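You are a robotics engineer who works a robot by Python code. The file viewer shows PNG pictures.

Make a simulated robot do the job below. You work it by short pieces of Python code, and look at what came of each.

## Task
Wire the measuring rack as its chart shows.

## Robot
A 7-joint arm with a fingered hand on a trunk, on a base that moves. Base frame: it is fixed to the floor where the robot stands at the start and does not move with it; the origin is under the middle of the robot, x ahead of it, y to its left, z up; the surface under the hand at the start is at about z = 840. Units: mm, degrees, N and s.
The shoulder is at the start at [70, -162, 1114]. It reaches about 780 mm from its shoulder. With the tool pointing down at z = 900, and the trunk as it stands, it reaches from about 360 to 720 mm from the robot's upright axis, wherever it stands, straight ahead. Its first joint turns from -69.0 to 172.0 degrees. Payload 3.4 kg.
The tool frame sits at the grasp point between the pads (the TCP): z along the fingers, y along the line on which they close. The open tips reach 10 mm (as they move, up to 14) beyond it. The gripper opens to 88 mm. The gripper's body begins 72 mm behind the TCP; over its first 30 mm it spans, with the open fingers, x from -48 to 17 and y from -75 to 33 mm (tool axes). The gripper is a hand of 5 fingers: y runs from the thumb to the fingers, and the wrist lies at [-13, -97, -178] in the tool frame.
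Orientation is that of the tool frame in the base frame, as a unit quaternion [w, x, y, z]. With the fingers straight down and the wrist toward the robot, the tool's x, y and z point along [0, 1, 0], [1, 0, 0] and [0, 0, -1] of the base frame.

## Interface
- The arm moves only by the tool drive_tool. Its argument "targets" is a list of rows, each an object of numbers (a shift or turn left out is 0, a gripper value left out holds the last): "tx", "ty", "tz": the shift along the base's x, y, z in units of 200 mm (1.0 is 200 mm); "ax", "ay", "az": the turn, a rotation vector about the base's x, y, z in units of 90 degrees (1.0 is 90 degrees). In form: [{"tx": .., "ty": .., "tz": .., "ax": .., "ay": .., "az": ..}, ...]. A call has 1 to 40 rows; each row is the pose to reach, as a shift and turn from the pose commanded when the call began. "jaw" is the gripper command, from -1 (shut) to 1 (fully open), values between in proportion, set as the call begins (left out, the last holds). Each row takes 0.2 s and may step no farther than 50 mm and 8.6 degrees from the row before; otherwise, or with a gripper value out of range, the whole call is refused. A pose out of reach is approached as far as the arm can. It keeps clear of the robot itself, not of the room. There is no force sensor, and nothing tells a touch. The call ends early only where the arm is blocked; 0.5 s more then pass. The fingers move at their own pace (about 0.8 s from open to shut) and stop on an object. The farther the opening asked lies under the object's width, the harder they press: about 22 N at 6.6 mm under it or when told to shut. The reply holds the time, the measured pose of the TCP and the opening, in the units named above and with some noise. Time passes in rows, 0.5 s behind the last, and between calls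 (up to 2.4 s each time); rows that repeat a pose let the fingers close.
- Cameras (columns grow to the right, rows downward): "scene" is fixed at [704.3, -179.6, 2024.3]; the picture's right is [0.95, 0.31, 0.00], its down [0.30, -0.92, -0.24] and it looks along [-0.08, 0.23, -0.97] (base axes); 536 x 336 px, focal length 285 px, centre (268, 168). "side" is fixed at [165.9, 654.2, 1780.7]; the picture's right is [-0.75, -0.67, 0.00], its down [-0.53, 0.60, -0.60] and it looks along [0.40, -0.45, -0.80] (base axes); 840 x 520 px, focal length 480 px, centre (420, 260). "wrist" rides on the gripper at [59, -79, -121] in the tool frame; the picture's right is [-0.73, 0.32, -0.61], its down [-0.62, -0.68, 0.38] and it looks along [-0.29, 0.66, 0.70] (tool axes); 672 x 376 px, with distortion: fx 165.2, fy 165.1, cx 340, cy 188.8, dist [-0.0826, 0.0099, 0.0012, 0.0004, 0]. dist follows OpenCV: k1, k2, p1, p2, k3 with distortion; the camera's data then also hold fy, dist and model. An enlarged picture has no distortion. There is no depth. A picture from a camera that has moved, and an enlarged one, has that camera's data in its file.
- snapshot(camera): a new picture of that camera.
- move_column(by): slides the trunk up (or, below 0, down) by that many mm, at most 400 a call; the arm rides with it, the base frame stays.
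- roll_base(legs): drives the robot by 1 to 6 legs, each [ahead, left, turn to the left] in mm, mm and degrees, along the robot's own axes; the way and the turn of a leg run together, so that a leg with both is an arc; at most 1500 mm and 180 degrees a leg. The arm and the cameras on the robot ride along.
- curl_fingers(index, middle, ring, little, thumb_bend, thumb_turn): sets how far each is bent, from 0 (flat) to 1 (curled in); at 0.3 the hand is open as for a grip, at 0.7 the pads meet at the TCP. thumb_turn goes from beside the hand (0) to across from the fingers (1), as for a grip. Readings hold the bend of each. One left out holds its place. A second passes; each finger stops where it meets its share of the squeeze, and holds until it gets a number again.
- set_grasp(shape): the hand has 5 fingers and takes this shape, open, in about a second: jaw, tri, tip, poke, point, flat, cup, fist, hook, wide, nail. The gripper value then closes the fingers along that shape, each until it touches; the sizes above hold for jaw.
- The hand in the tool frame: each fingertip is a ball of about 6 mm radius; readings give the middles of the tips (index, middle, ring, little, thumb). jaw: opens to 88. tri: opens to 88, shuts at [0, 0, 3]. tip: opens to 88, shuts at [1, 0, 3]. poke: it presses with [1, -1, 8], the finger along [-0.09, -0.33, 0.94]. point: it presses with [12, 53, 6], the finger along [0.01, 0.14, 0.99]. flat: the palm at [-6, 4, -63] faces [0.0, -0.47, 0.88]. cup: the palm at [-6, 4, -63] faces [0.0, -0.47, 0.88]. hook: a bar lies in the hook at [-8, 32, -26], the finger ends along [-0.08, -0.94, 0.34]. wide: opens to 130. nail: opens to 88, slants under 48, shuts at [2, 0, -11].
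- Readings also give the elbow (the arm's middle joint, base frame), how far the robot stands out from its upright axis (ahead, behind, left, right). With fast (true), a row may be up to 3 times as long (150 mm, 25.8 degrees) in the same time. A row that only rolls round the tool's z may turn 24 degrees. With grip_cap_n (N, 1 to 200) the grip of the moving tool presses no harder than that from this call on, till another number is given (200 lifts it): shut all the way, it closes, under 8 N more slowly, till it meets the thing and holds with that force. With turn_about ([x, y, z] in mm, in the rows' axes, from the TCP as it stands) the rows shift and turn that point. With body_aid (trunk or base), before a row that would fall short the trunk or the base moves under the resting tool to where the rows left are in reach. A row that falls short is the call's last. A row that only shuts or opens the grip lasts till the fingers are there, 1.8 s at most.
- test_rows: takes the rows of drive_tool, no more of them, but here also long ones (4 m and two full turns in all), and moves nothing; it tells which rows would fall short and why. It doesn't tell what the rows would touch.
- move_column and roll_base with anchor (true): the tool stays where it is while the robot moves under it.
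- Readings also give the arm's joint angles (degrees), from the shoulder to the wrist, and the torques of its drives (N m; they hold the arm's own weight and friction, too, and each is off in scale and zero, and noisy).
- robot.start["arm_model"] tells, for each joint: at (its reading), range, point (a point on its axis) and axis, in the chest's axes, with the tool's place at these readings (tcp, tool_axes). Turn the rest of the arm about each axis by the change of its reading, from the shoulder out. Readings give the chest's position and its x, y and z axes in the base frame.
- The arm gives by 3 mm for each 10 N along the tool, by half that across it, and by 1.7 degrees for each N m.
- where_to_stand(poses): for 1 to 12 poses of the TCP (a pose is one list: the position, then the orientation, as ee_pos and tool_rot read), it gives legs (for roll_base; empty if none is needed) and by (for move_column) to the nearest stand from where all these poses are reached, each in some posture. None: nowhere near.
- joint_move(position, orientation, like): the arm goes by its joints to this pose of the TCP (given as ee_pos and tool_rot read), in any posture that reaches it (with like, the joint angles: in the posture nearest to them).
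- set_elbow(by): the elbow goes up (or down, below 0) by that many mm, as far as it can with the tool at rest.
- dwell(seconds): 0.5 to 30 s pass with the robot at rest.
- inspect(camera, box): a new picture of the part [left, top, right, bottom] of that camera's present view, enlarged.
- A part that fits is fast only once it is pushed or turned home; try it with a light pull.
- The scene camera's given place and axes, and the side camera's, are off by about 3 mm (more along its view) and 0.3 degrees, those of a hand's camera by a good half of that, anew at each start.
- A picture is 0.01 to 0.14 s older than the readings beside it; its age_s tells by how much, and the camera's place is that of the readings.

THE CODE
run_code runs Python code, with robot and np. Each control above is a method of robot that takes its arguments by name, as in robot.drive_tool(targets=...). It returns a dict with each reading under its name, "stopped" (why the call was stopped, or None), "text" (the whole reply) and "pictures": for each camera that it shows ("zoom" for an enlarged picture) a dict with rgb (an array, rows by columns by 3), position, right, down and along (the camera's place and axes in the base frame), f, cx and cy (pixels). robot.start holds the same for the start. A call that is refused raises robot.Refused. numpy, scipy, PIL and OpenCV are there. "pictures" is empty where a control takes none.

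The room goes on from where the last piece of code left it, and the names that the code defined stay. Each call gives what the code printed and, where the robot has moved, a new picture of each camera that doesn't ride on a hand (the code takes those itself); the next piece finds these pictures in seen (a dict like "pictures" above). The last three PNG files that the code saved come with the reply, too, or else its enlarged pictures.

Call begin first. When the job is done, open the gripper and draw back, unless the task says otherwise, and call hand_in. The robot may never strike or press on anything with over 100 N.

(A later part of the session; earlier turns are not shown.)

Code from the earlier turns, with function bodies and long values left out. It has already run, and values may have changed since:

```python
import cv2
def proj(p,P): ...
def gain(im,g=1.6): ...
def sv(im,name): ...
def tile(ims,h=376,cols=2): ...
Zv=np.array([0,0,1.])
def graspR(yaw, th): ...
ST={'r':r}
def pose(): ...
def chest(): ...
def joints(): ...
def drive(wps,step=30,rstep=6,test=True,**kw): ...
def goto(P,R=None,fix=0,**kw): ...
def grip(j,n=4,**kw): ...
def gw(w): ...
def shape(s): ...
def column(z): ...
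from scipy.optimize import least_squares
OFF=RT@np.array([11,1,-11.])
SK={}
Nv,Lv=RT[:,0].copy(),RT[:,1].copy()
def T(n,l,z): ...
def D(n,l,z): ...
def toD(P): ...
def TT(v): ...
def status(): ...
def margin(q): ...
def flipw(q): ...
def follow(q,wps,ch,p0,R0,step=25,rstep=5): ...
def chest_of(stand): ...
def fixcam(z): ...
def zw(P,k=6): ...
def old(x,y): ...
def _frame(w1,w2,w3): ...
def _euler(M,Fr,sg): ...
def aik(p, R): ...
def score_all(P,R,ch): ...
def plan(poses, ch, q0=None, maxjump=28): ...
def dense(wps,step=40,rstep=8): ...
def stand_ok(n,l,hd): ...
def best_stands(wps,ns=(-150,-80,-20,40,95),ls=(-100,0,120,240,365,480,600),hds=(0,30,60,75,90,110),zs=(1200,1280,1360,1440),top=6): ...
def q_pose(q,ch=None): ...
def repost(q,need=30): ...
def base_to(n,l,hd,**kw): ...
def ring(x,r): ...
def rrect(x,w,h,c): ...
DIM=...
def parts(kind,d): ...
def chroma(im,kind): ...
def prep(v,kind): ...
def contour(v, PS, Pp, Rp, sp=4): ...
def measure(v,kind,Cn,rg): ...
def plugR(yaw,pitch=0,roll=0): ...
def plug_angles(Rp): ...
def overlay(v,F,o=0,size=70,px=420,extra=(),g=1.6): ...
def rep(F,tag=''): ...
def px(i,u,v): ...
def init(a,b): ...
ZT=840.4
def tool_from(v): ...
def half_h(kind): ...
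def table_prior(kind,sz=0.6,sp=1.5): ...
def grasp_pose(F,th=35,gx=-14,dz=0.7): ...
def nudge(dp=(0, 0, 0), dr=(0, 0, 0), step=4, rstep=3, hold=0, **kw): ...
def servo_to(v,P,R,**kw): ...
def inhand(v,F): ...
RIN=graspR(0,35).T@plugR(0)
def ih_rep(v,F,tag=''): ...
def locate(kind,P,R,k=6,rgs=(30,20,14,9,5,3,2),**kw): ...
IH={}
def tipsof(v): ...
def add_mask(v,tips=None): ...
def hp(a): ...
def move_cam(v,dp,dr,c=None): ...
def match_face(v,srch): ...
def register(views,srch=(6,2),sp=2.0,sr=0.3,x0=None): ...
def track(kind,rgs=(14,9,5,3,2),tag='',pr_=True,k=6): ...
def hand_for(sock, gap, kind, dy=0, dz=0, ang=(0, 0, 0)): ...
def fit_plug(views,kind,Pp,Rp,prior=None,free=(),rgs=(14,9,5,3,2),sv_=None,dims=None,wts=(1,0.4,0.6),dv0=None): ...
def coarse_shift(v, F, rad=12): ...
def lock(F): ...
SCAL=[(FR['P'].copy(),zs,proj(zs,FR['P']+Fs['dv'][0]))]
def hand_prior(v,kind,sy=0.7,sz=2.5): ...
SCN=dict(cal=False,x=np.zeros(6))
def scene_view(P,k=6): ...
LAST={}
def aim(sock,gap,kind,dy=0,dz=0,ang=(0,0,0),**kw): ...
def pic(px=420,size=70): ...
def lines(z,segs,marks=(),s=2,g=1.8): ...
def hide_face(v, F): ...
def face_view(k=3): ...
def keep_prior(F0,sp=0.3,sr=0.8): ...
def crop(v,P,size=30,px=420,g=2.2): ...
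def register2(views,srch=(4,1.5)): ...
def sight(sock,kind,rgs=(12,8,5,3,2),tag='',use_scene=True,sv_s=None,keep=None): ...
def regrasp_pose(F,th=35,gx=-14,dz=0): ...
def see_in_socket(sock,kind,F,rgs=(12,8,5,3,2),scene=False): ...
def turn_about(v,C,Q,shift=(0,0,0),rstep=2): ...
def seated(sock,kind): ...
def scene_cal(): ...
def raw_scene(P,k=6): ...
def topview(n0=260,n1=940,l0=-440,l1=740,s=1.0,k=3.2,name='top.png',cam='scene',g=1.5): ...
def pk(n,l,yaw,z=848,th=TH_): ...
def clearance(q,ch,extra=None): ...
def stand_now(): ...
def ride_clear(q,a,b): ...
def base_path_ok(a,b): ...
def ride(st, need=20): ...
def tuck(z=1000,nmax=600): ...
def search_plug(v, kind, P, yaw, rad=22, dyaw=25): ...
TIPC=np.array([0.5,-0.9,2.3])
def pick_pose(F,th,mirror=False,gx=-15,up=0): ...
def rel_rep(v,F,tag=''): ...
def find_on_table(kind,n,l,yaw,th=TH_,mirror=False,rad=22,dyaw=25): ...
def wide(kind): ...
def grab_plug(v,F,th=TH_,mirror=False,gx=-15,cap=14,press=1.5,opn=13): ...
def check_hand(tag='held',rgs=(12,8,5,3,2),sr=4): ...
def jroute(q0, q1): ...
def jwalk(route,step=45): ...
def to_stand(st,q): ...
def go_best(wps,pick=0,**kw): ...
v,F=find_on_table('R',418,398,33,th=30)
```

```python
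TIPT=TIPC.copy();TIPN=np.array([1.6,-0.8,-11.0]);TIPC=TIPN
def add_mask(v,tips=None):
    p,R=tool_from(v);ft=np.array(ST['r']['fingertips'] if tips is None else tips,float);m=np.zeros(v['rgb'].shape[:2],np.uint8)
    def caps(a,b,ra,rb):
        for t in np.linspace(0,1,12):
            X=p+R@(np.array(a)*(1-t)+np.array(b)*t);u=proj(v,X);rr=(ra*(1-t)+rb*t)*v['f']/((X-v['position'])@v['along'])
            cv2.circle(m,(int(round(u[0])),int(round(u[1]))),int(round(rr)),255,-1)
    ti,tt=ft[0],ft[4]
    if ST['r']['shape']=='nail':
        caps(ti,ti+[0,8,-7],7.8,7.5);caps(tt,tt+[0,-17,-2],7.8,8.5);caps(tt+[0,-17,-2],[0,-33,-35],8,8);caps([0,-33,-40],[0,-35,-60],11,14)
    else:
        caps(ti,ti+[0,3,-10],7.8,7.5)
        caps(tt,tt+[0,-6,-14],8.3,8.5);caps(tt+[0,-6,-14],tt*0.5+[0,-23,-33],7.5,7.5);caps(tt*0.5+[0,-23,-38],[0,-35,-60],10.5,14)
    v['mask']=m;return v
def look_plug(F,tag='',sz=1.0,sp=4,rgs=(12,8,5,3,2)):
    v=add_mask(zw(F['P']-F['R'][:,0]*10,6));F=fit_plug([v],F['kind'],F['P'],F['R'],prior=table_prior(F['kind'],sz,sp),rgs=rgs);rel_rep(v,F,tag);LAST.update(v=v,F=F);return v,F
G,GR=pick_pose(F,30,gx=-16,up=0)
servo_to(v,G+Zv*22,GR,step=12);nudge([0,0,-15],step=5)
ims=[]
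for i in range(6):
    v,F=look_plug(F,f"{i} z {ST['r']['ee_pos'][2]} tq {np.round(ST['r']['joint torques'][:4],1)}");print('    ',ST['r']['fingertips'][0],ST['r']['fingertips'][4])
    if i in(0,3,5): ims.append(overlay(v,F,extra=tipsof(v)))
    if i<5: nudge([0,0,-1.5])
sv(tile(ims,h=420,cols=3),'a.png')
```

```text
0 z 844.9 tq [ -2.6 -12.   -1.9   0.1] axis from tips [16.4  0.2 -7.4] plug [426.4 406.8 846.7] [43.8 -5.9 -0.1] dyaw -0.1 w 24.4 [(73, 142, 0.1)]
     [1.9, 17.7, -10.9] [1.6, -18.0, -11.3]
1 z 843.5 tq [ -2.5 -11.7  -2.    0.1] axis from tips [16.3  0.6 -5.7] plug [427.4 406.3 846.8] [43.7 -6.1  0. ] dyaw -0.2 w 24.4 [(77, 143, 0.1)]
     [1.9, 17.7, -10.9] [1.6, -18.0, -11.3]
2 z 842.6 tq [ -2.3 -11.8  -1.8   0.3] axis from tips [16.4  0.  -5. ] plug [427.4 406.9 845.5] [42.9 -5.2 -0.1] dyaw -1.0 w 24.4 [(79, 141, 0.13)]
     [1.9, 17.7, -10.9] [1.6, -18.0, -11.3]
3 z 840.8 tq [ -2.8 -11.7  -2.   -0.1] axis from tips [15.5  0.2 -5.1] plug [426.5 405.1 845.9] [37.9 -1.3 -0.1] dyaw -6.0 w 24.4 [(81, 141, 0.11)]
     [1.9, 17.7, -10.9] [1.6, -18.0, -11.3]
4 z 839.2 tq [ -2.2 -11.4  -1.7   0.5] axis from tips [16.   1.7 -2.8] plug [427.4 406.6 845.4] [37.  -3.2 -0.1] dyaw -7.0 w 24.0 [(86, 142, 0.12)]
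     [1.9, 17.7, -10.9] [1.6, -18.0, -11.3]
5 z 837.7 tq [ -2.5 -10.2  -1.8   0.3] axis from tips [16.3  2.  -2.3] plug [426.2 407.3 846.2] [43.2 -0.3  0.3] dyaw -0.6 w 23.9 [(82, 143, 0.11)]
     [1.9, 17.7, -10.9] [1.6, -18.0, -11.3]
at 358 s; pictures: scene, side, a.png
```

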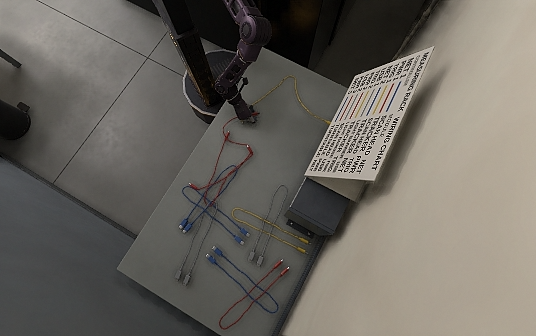

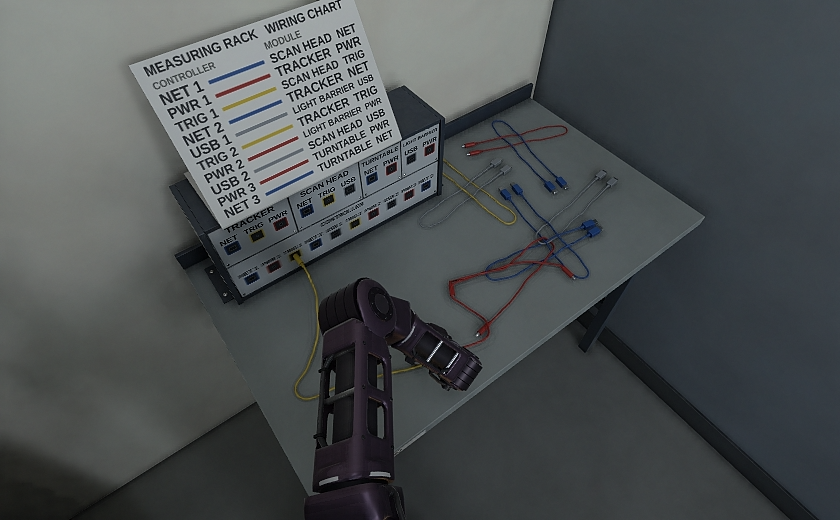

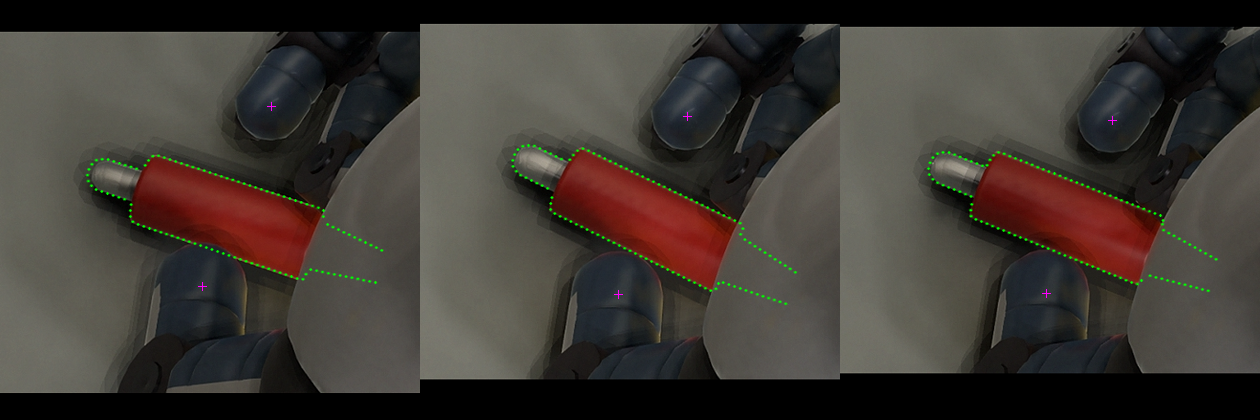

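```python
nudge(-F['R'][:,1]*(-1.2)+Zv*-1.0);v,F=look_plug(F,f"z {ST['r']['ee_pos'][2]} tq {np.round(ST['r']['joint torques'][:4],1)}")
ims=[]
r=grip(-1,n=8,grip_cap_n=5);print(r['fingertips'][0],r['fingertips'][4]);v,F=look_plug(F,'shut',sz=2);ims.append(overlay(v,F,extra=tipsof(v)))
IH['a'],IH['B']=inhand(v,F);IH['a2'],IH['B2']=IH['a'],IH['B'];IH['kind']='R'
nudge([0,0,10],step=5);v,F=check_hand(rgs=(20,12,8,5,3,2),sr=8);ims.append(overlay(v,F,extra=tipsof(v)));print(ST['r']['fingertips'][0],ST['r']['fingertips'][4])
r=grip(-1,n=8,grip_cap_n=14);v,F=check_hand('14N',rgs=(20,12,8,5,3,2),sr=8);ims.append(overlay(v,F,extra=tipsof(v)));print(ST['r']['fingertips'][0],ST['r']['fingertips'][4])
sv(tile(ims,h=420,cols=3),'a.png')
```

```text
z 837.6 tq [ -1.9 -10.6  -1.8   0.7] axis from tips [17.2  0.9 -0.9] plug [424.5 409.1 848.1] [49.6  4.8  0.1] dyaw 5.7 w 23.9 [(28, 142, 0.29)]
[2.6, 5.6, -9.9] [2.1, -15.3, -10.8]
shut axis from tips [17.6  1.1 -1. ] plug [423.7 410.3 848. ] [50.4  4.2  0.1] dyaw 6.5 w 3.4 [(25, 140, 0.5)]
held axis from tips [17.4  3.9 -2. ] plug [422.7 411.1 854.4] [48.3  1.   0.2] dyaw 4.4 w 3.3 [(58, 141, 0.14)]
[2.9, 4.8, -8.5] [2.1, -15.3, -10.8]
14N axis from tips [17.3  3.8 -2. ] plug [422.4 411.  854.4] [49.5  1.1  0.1] dyaw 5.6 w 3.3 [(59, 142, 0.11)]
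[3.8, 5.1, -9.6] [1.5, -13.8, -11.2]
at 364 s; pictures: scene, side, a.png
```

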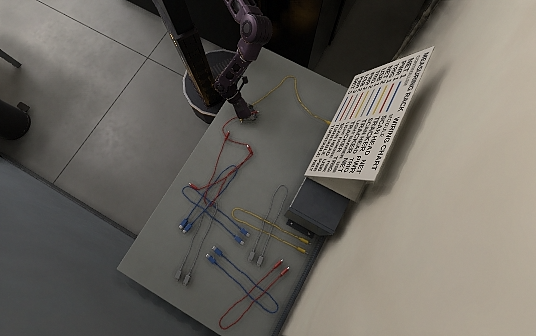

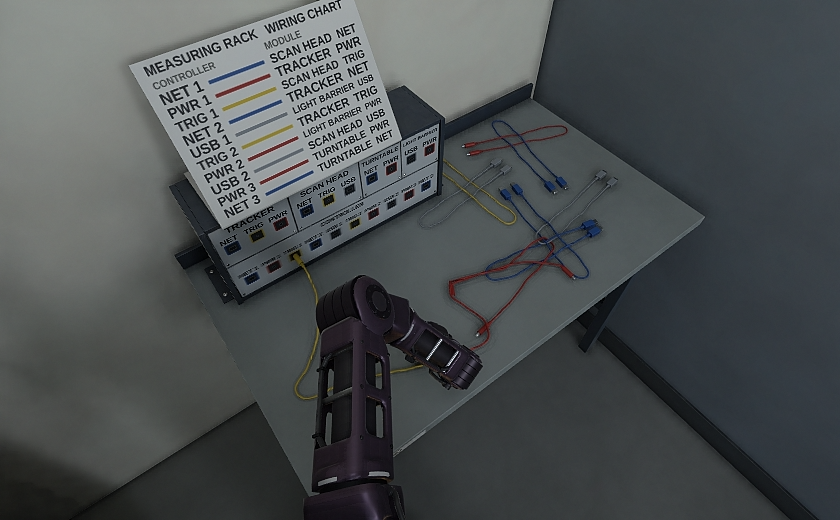

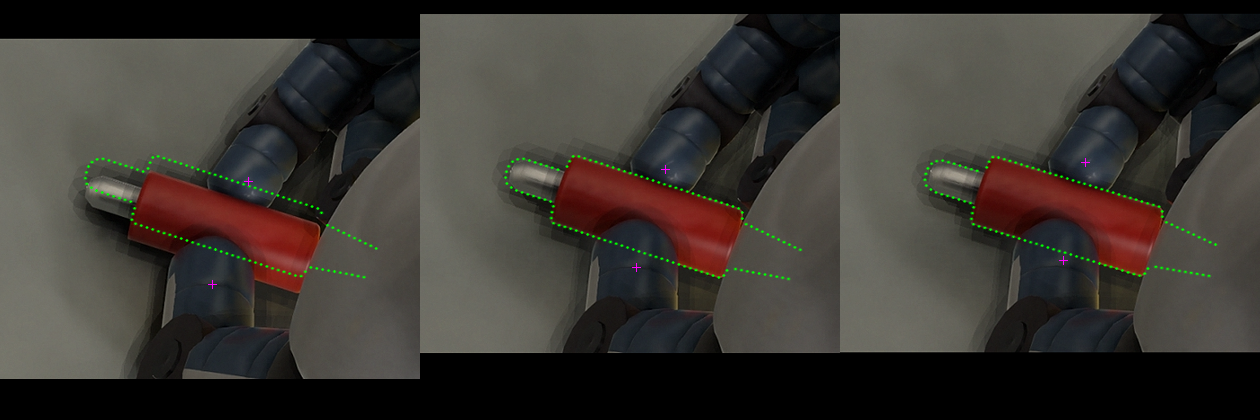

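```python
p,R=pose()
for w_ in [[pk(420,420,44,895,30),pk(480,720,44,895,30)],[pk(420,420,44,895,30),pk(500,740,25,895,30)]]:
    print(plan(dense([(p,R)]+w_),chest(),q0=joints())[0])
drive([(p+Zv*45,R)],step=10)
drive([pk(460,580,40,895,30)],step=12,rstep=3);check_hand(sr=8);status()
drive([pk(490,740,35,895,30)],step=12,rstep=3);check_hand(sr=8);status()
topview(260,700,-200,740,s=1.0,k=3.5,name='b.png')
```

```text
7.836511536181346
7.774598232221149
held axis from tips [17.2  3.2 -3.7] plug [467.2 592.1 904.3] [46.5  7.3  0.1] dyaw 6.5 w 2.5 [(59, 141, 0.11)]
t 369.5 tcp [460.9 579.7 893.7] grip 2.5 q [150, 62, 113, 131, -10, -63, -127] base [-79. 718.  60.] chest 1198 elbow [ 381.  617. 1296.]
held axis from tips [17.4  4.1 -3.9] plug [497.3 753.7 904.2] [40.1  7.  -0.7] dyaw 5.2 w 2.4 [(51, 140, 0.14)]
t 374.5 tcp [490.3 741.8 896.1] grip 2.4 q [103, 9, 140, 128, 10, -42, -75] base [-79. 718.  60.] chest 1200 elbow [ 305.  924. 1251.]
at 376 s; pictures: scene, side, b.png
```

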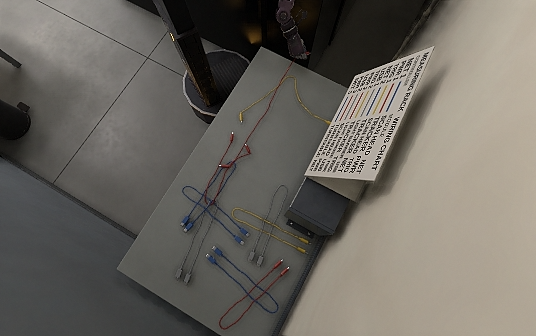

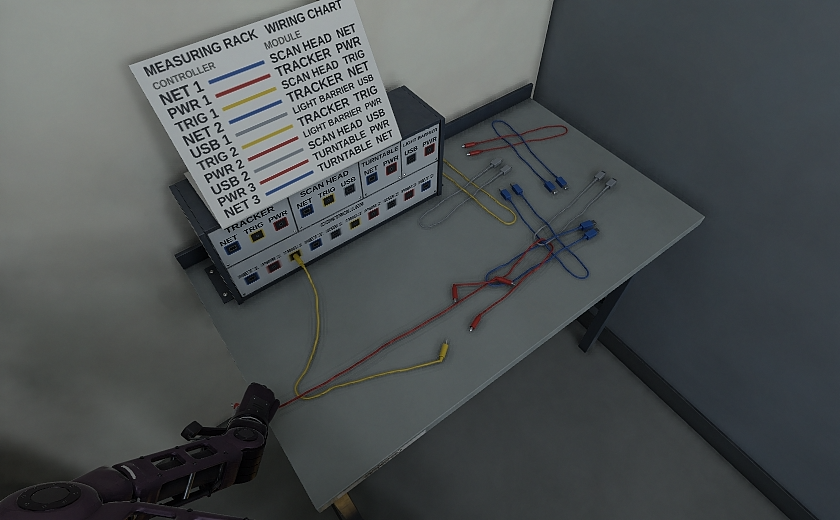

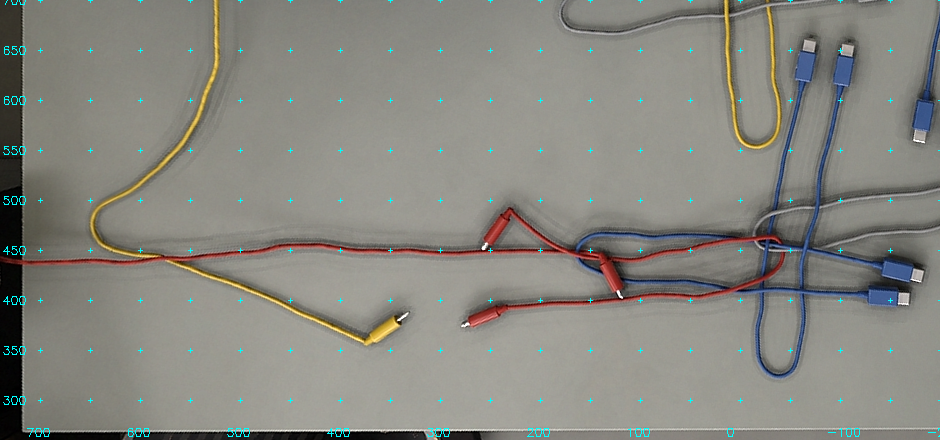

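```python
def lay_down(n,l,yaw,th=None,opn=13,zc=900,via=()):
    # yaw: the hand's yaw as in graspR
    kind=IH['kind'];p,R=pose()
    if th is None: th=np.degrees(np.arcsin(np.clip(R[2,0],-1,1)))
    Rt=graspR(yaw,th);zt=ZT+max(half_h(kind),7.2)+1.2
    G=T(n,l,zt)-Rt@TIPC
    drive(list(via)+[(G+Zv*(zc-zt),Rt)],step=14,rstep=4);drive([(G+Zv*6,Rt)],step=8);goto(G,Rt,step=2)
    grip(gw(wide(kind)+opn),n=4,grip_cap_n=200);nudge([0,0,45],step=10)
lay_down(590,600,0,th=27);status()
shape('tip');TIPC=TIPT;grip(gw(25))
v,F=find_on_table('R',590,603,5,th=40)
sv(tile([overlay(v,F),gain(v['rgb'])],h=420),'a.png')
```

```text
t 387.7 tcp [592.4 599.1 882.6] grip 25.3 q [98, 29, 131, 93, 11, 2, -66] base [-79. 718.  60.] chest 1200 elbow [ 375.  840. 1218.]
found 0.86 [607.76 606.27 845.51] [-0.6 -0.5  0.2] [(125, 140, 0.14)]
at 392 s; pictures: scene, side, a.png
```

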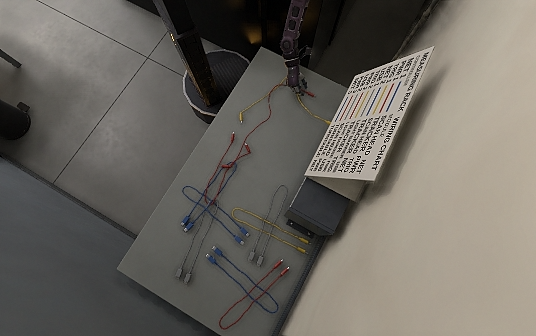

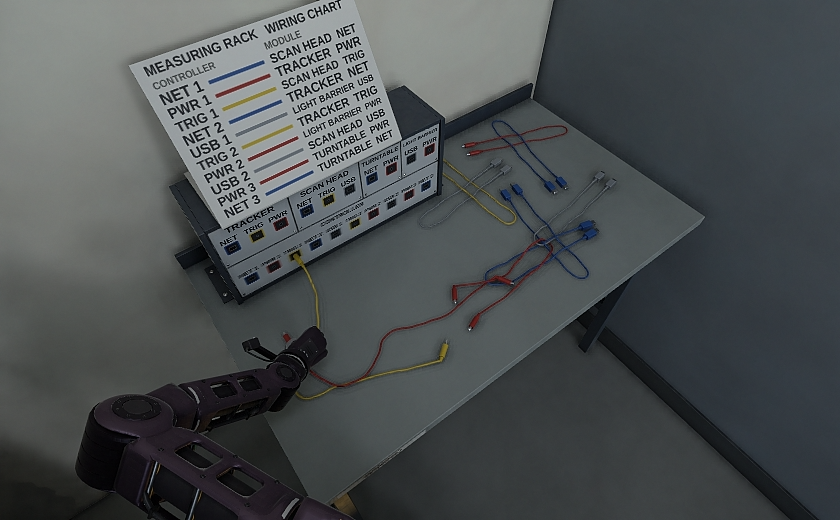

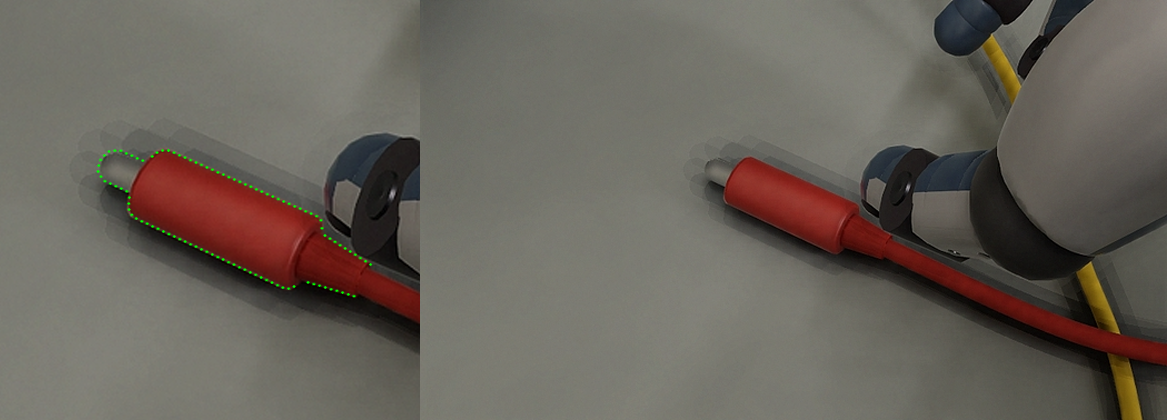

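```python
def add_scal(F,sv_=3):
    zs=raw_scene(F['P']);zc=move_cam(zs,SCN['x'][:3],SCN['x'][3:]);o=coarse_shift(zc,F,rad=6) if F['kind']!='G' else np.zeros(3)
    Fs=fit_plug([zc],F['kind'],F['P'],F['R'],prior=lock(F),sv_=sv_,dv0=[o],rgs=(7,5,3));print('scene offset',toD(Fs['dv'][0]).round(2),Fs['info'])
    if Fs['info'][0][0]>40:
        c=F['P']-F['R'][:,0]*15;SCAL.append((c,{k:zs[k] for k in ['position','right','down','along','f','cx','cy']},proj(zc,c+Fs['dv'][0])));scene_cal()
    return overlay(zc,Fs,Fs['dv'][0])
va=face_view(2.5);x,inf=register2([v,va]);print(toD(x[:3]).round(2),toD(x[3:]).round(2),inf)
vr=move_cam(v,x[:3],x[3:]);Fr=fit_plug([vr],'R',F['P']+x[:3],F['R'],prior=table_prior('R',1.0,3),rgs=(5,3,2));rep(Fr)
im0=add_scal(Fr)
grip(gw(20));G,GR=pick_pose(F,40,gx=-16,up=0)
servo_to(v,G+Zv*22,GR,step=12);nudge([0,0,-17],step=5)
v,F=look_plug(F,'over');G,GR=pick_pose(F,40,gx=-16,up=3);servo_to(v,G,GR)
for i in range(5):
    v,F=look_plug(F,f"{i} z {ST['r']['ee_pos'][2]} tq {np.round(ST['r']['joint torques'][:4],1)}");print('    ',ST['r']['fingertips'][0],ST['r']['fingertips'][4])
    if i<4: nudge([0,0,-0.8])
sv(tile([im0,overlay(v,F,extra=tipsof(v))],h=420,cols=3),'a.png')
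```

```text
[0.37 0.52 0.48] [ 0.1   0.05 -0.08] (90, 89, 0.12)
 [607.94 606.97 845.77] [-0.7 -0.4  0.5] [(125, 139, 0.12)]
scene offset [-2.38  0.91 -1.13] [(87, 91, 0.32)]
scene cal [-16.84   1.71   7.55  -0.26  -0.37  -0.74] [-0.13  0.06 -0.2  -0.37  0.65  0.2 ]
over axis from tips [15.3 -0.1 -3.5] plug [607.4 607.  845.9] [-2.3 -3.2  0.4] dyaw -1.5 w 18.1 [(72, 137, 0.16)]
0 z 851.4 tq [10.9  1.6 -3.4  0.9] axis from tips [16.1  0.5 -2.9] plug [606.9 607.1 845.4] [-2.7 -3.7  0.5] dyaw -0.4 w 18.1 [(75, 138, 0.11)]
     [0.4, 15.0, 4.2] [-0.2, -16.4, 2.6]
1 z 851.5 tq [10.9  1.5 -3.5  1.1] axis from tips [16.2  0.4 -3. ] plug [607.  607.1 845.4] [-2.6 -3.6  0.6] dyaw -0.4 w 18.1 [(76, 138, 0.12)]
     [0.4, 15.0, 4.2] [-0.2, -16.4, 2.6]
2 z 850.0 tq [10.3  0.5 -3.   0.9] axis from tips [15.9  0.9 -2.3] plug [607.8 607.  845.8] [-2.4 -3.2  0.6] dyaw -0.1 w 18.5 [(75, 139, 0.14)]
     [0.4, 15.0, 4.2] [-0.2, -16.4, 2.6]
3 z 849.9 tq [10.5  0.5 -2.8  1.2] axis from tips [16.3  0.8 -2. ] plug [607.8 607.  846. ] [-2.4 -3.3  0.7] dyaw -0.1 w 18.5 [(78, 139, 0.13)]
     [0.4, 15.0, 4.2] [-0.2, -16.4, 2.6]
4 z 850.0 tq [10.7  1.7 -2.   0.9] axis from tips [16.9  0.5 -0.8] plug [607.8 607.3 844.6] [-3.  -4.1  0.8] dyaw -0.7 w 22.7 [(78, 137, 0.12)]
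     [-0.5, 15.3, 2.6] [1.7, -16.6, 2.3]
at 398 s; pictures: scene, side, a.png
```

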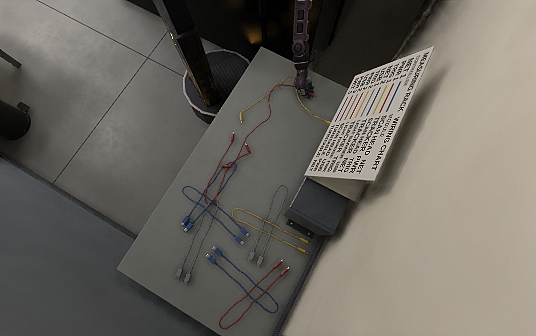

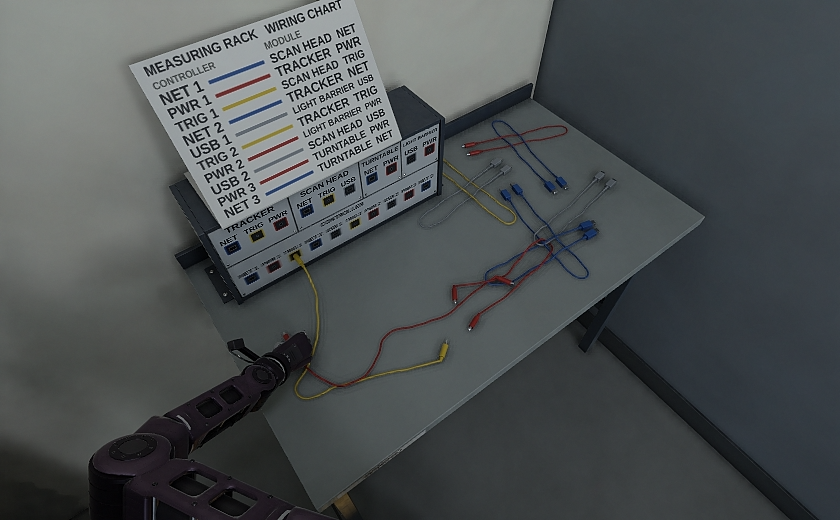

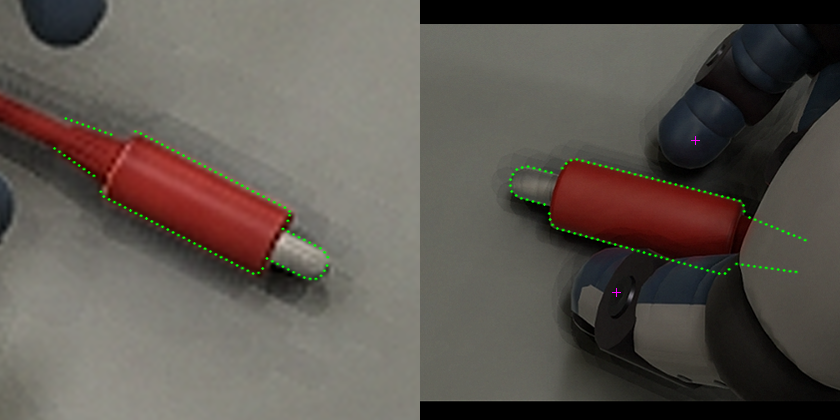

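```python
nudge([0,0,1.0])
r=grip(-1,n=7,grip_cap_n=6);print(r['fingertips'][0],r['fingertips'][4]);v,F=look_plug(F,'shut',sp=1.0)
IH['a'],IH['B']=inhand(v,F);IH['a2'],IH['B2']=IH['a'],IH['B'];IH['kind']='R'
nudge([0,0,12],step=3);v,F=check_hand();ims=[overlay(v,F,extra=tipsof(v))]
P,R=hand_for('PWR1',28,'R');p,Q=pose()
drive([(p+Zv*45,Q),(P-Nv*30,R),(P,R)],step=10,rstep=3);status()
sight('PWR1','R');ims+=pic()
sv(tile(ims,h=420,cols=3),'a.png')
```

```text
[0.3, 10.3, 2.4] [1.0, -10.0, 1.8]
shut axis from tips [16.5 -1.2 -2.2] plug [608.1 606.  846. ] [-0.6 -0.2  0.9] dyaw 1.7 w 8.8 [(53, 141, 0.12)]
held axis from tips [16.4 -1.  -2.1] plug [606.8 606.8 856.9] [-1.8 -1.5  1. ] dyaw 0.4 w 8.8 [(50, 140, 0.3)]
t 406.3 tcp [693.1 551.4 902.7] grip 7.9 q [87, 39, 128, 70, 21, 4, -65] base [-79. 718.  60.] chest 1202 elbow [ 391.  787. 1173.]
 tip [-27.5    0.57   2.28] gap 36.9 ang [-0.9  7.9  0.9] | hand [16.1 -0.9 -2.2] [-0.3  1.4  0.9] w 7.9 tcp [-55.1   0.9   2.7] | reg (39, 0.16) fit [(49, 141, 0.1), (54, 97, 0.27)] ds [-1.4 -0.5 -1.7]
at 407 s; pictures: scene, side, a.png
```

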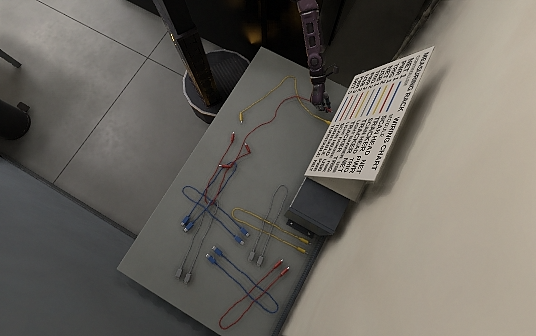

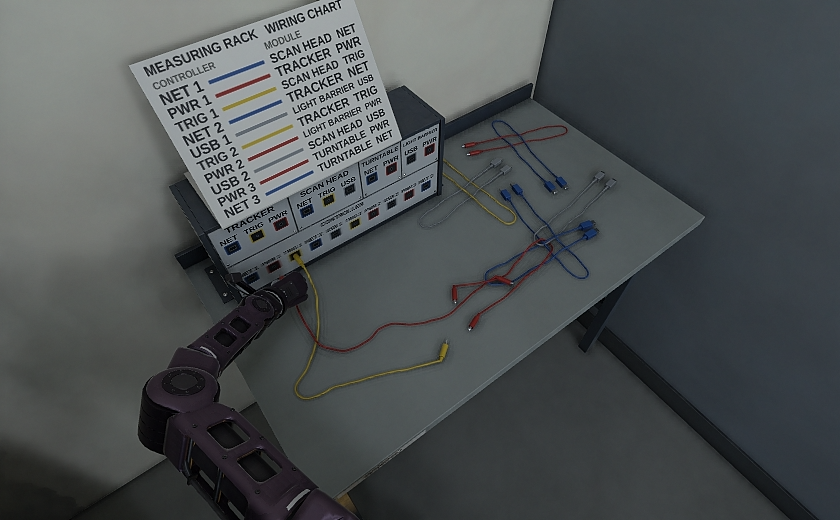

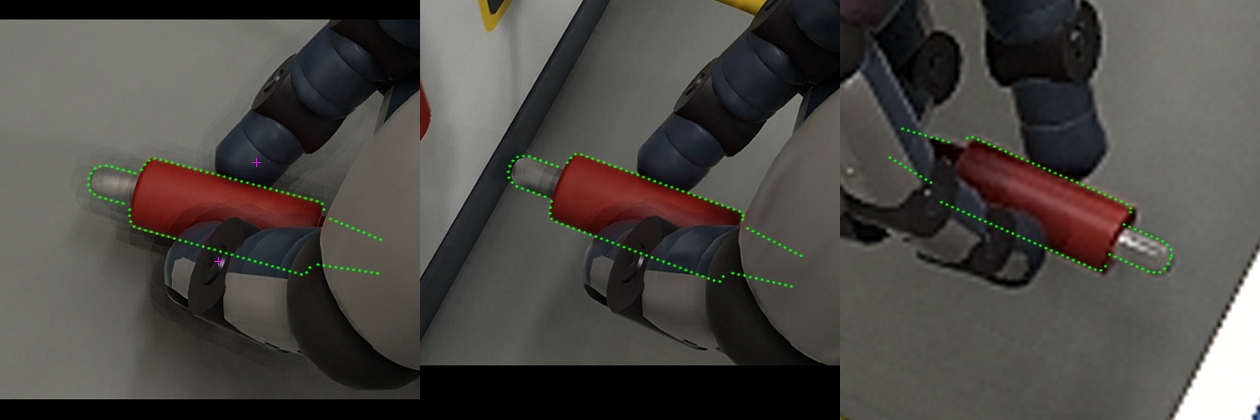

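```python
def approach(sock,kind,tol=0.45,g0=17):
    for k in range(3):
        aim(sock,g0,kind);tip,an=sight(sock,kind)
        if np.abs(an[:2]).max()<2.0 and (kind in 'YR' or abs(an[2])<2): break
    aim(sock,3,kind,step=3)
    for k in range(4):
        tip,an=sight(sock,kind,use_scene=False)
        if np.abs(tip[1:]).max()<tol: break
        aim(sock,2.5,kind)
    return tip
def start_in(sock,kind,depth=3.2,maxlag=3.2):
    tip=LAST['tip'];h0=RIN.T@(IH['a']-TIPC);cmd=tip[0];ims=[]
    d=D(1.0-tip[0],-tip[1],-tip[2]);nudge(d,step=1);cmd=1.0
    for k in range(8):
        tip,an=sight(sock,kind,use_scene=False,tag=f'cmd {cmd:.1f}');h=RIN.T@(IH['a']-TIPC);ims.append(crop(LAST['v'],TT(SK[sock])-Nv*12,45))
        if tip[0]>=depth or cmd-tip[0]>maxlag or np.abs(h-h0)[1:].max()>1.2 or LAST['F']['info'][0][0]<20: break
        nudge(D(1.3,0,0),step=1);cmd+=1.3
    return ims,cmd-tip[0]
approach('PWR1','R');ims,lag=start_in('PWR1','R');print(lag,ST['r']['joint torques'])
sv(tile(ims[-3:],h=420,cols=3),'a.png')
```

```text
tip [-17.55   0.97   1.83] gap 27.0 ang [0.5 2.2 1. ] | hand [16.1 -0.7 -1.6] [0.1 3.8 0.9] w 7.9 tcp [-44.8   0.6   5.2] | reg (23, 0.17) fit [(52, 142, 0.11), (53, 100, 0.24)] ds [-0.5 -1.2 -1.6]
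 tip [-16.58   0.96   1.26] gap 26.1 ang [1.3 2.6 1.1] | hand [16.  -0.6 -1.1] [1.3 6.  0.8] w 8.9 tcp [-43.7   0.5   4.6] | reg (22, 0.21) fit [(49, 142, 0.18), (55, 101, 0.26)] ds [-0.7 -0.9 -2.1]
 tip [-17.13  -0.48  -0.3 ] gap 26.6 ang [1.2 0.  0.8] | hand [15.8 -0.2 -0.7] [2.3 6.2 0.7] w 9.5 tcp [-43.8  -1.    3.9] | reg (15, 0.19) fit [(48, 142, 0.16), (52, 96, 0.26)] ds [-0.7 -1.3 -1.7]
 tip [-3.27 -0.42  0.34] gap 12.8 ang [-0.5 -0.1  0.8] | hand [15.7 -0.2 -0.6] [2.2 6.4 0.8] w 9.5 tcp [-29.9  -0.2   4.6] | reg (9, 0.33) fit [(54, 142, 0.18)]
cmd 1.0 tip [0.44 0.3  0.63] gap 9.1 ang [-2.2  1.4  0.7] | hand [15.3 -0.4 -0.4] [0.5 7.8 1. ] w 8.4 tcp [-25.7   1.    4.3] | reg (6, 0.24) fit [(50, 142, 0.22)]
cmd 2.3 tip [ 0.55 -0.22 -0.26] gap 8.9 ang [-2.9  1.8  0.6] | hand [14.6 -0.5 -0.6] [-0.2  8.2  1. ] w 6.6 tcp [-25.    0.6   3.4] | reg (6, 0.22) fit [(45, 142, 0.24)]
cmd 3.6 tip [ 3.93  0.43 -0.92] gap 5.6 ang [-0.1 -0.4  0.7] | hand [15.7 -0.1 -0.8] [2.5 6.1 0.7] w 0.1 tcp [-22.7   0.5   3.5] | reg (6, 0.21) fit [(1, 142, 0.9)]
-0.3255747104318747 [8.98, 1.94, -2.27, -1.08, -0.38, -0.29, 0.07]
at 417 s; pictures: scene, side, a.png
```

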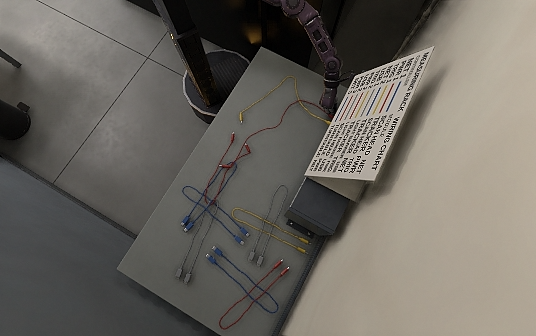

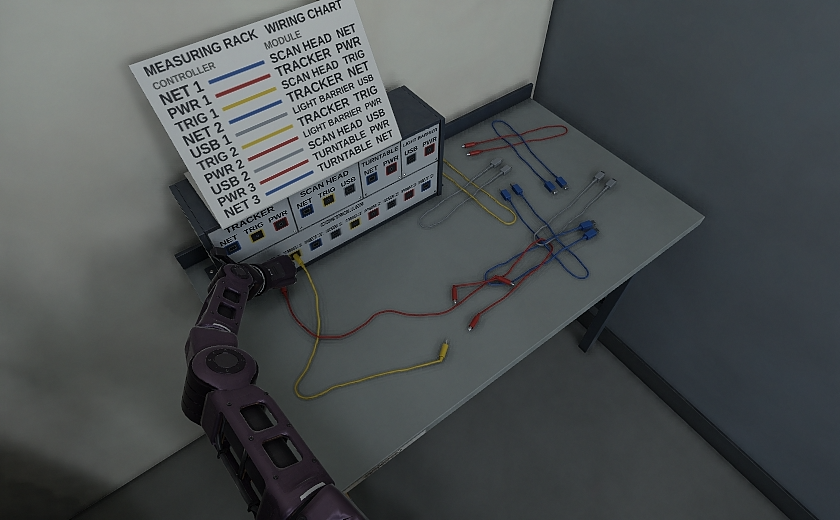

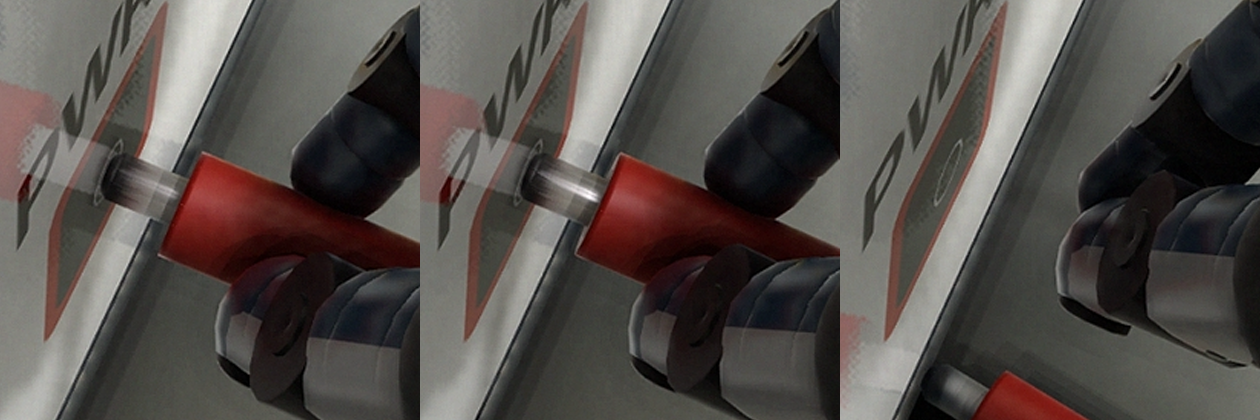

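```python
nudge(D(-40,0,15),step=10);grip(gw(25),grip_cap_n=200)
def reg_views(targets,k=5):
    vs=[zw(P,k) for P in targets];va=face_view(2.5);x,inf=register2([va]+[])
    print('reg',toD(x[:3]).round(2),toD(x[3:]).round(2),inf)
    return [add_mask(move_cam(v,x[:3],x[3:])) for v in vs]
VA=[];VT=[]
for (n,l,z,yaw,th) in [(660,560,900,10,45),(640,500,905,20,50),(650,620,905,-5,45),(620,560,930,25,55)]:
    goto(T(n,l,z),graspR(yaw,th));a,b=reg_views([T(722,550,846),TT(SK['TRIG1'])-Nv*20],5.5);VA.append(a);VT.append(b)
sc,P,Rp=search_plug(VA[0],'R',T(722,550,846),0,25,40)
FA=fit_plug(VA,'R',P,Rp,free=('r','L','pl'),sv_=0.15);rep(FA);print(FA['d'])
FT=fit_plug(VT,'Y',TT(SK['TRIG1']-[0.45,0,0]),plugR(0),free=('r','L'),sv_=0.15);rep(FT);print(FT['d'])
sv(tile([overlay(VA[i],FA,FA['dv'][i]) for i in (0,1,2)],h=420,cols=3),'a.png')
```

```text
reg [ 0.14 -0.16  1.35] [-0.05  0.12 -0.01] (71, 69, 0.11)
reg [-0.17  0.38 -0.23] [-0.05  0.15  0.04] (88, 88, 0.09)
reg [-0.29  1.34  0.93] [ 0.02  0.04 -0.02] (53, 53, 0.13)
reg [-0.73 -0.39  0.24] [ 0.02  0.08 -0.01] (89, 89, 0.1)
 [738.78 551.15 845.45] [-11.3   0.2  -0.2] [(109, 109, 0.09), (119, 119, 0.11), (105, 106, 0.1), (98, 98, 0.08)]
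{'L': np.float64(29.95561496518735), 'r': np.float64(5.8442096909827725), 'f': 0.6, 'fb': 0.6, 'pr': 2.68, 'pl': np.float64(3.105505222784665), 'rl': 11, 'r1': 3.92, 'r2': 2.5}
 [747.89 496.6  899.44] [-0.1  0.1 -0.1] [(101, 128, 0.12), (90, 107, 0.21), (105, 141, 0.17), (79, 101, 0.17)]
{'L': np.float64(29.972442174270764), 'r': np.float64(5.867519789006379), 'f': 0.7, 'fb': 0.7, 'pr': 1.68, 'pl': 13.6, 'rl': 11, 'r1': 3.93, 'r2': 2.55}
at 427 s; pictures: scene, side, a.png
```

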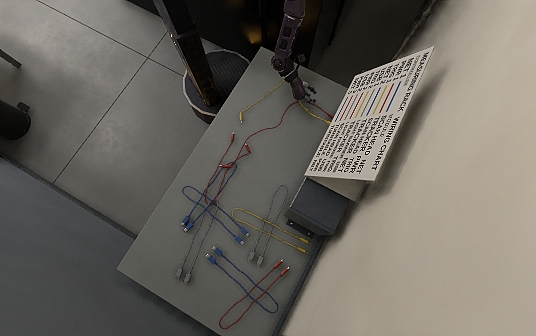

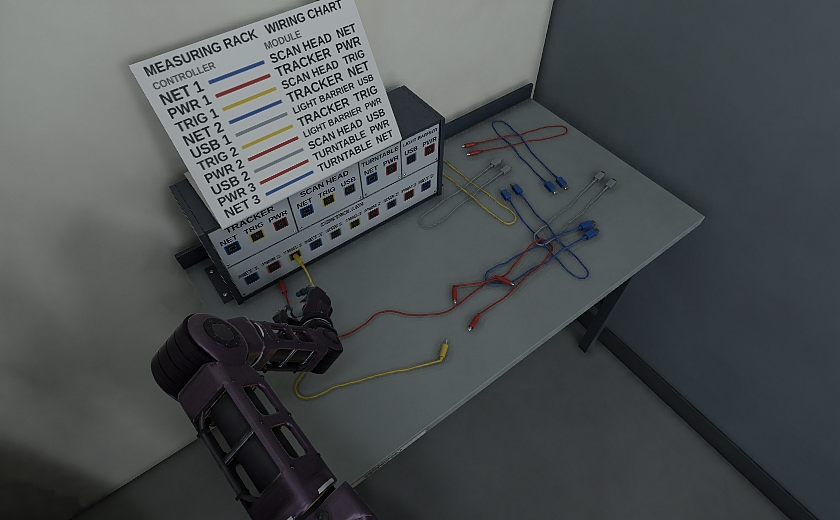

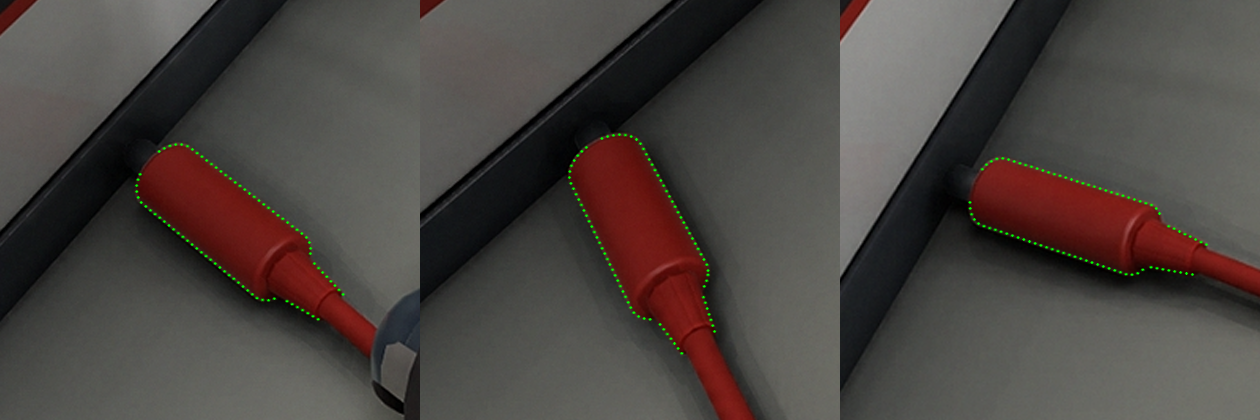

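```python
for k in 'YR': DIM[k]['L']=29.95
ZT=839.8
def scene_cal():
    def f(x): return np.concatenate([(proj(move_cam(z,x[:3],x[3:]),P)-uv)*(np.linalg.norm(P-z['position'])/z['f'])/sg for P,z,uv,sg in SCAL]+[(x[:3]+OFF)/np.array([4,4,8]),x[3:]/0.4])
    s=least_squares(f,np.zeros(6),loss='soft_l1');SCN['x']=s.x;print('scene cal',(s.x+np.r_[OFF,0,0,0]).round(2),'res',(s.fun[:-6].reshape(-1,2)*np.array([a[3] for a in SCAL])[:,None]).round(2).tolist())
def chart_mask(z):
    m=np.zeros(z['rgb'].shape[:2],np.uint8)
    for poly in ([[729,196,1090],[729,630,1090],[900,630,1090],[900,196,1090]],[[743,74,1089],[743,660,1089],[900,660,1089],[900,74,1089]]):
        cv2.fillConvexPoly(m,np.round(np.clip(proj(z,TT(poly)),-2e4,2e4)).astype(np.int32),255)
    return dict(z,mask=m)
def add_scal(F,sg=0.2):
    zs=raw_scene(F['P']);zc=chart_mask(move_cam(zs,SCN['x'][:3],SCN['x'][3:]))
    Fs=fit_plug([zc],F['kind'],F['P'],F['R'],prior=lock(F),sv_=2,rgs=(7,5,3),dims=F['d']);print('scene offset',toD(Fs['dv'][0]).round(2),Fs['info'])
    if Fs['info'][0][0]>30:
        c=F['P']-F['R'][:,0]*22;SCAL.append((c,{k:zs[k] for k in ['position','right','down','along','f','cx','cy']},proj(zc,c+Fs['dv'][0]),sg));scene_cal()
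    return overlay(zc,Fs,Fs['dv'][0])
SCAL=[SCAL[0][:3]+(0.7,),SCAL[2][:3]+(0.7,)]
FA['d']['pl']=9.5
goto(T(600,600,930),graspR(10,45))
ims=[add_scal(FA),add_scal(FT)]
sv(tile(ims,h=420),'a.png')
```

```text
scene offset [ 0.67  0.34 -0.33] [(53, 92, 0.28)]
scene cal [ 0.49 -0.12 -5.21 -0.2  -0.1  -0.61] res [[-0.11, 0.0], [1.32, 0.35], [-0.04, -0.02]]
scene offset [ 0.35  0.22 -0.12] [(37, 105, 0.21)]
scene cal [-1.92 -0.72 -6.07 -0.16 -0.19 -0.66] res [[-0.12, 0.12], [1.33, 0.34], [0.07, -0.01], [-0.14, -0.02]]
at 428 s; pictures: scene, side, a.png
```

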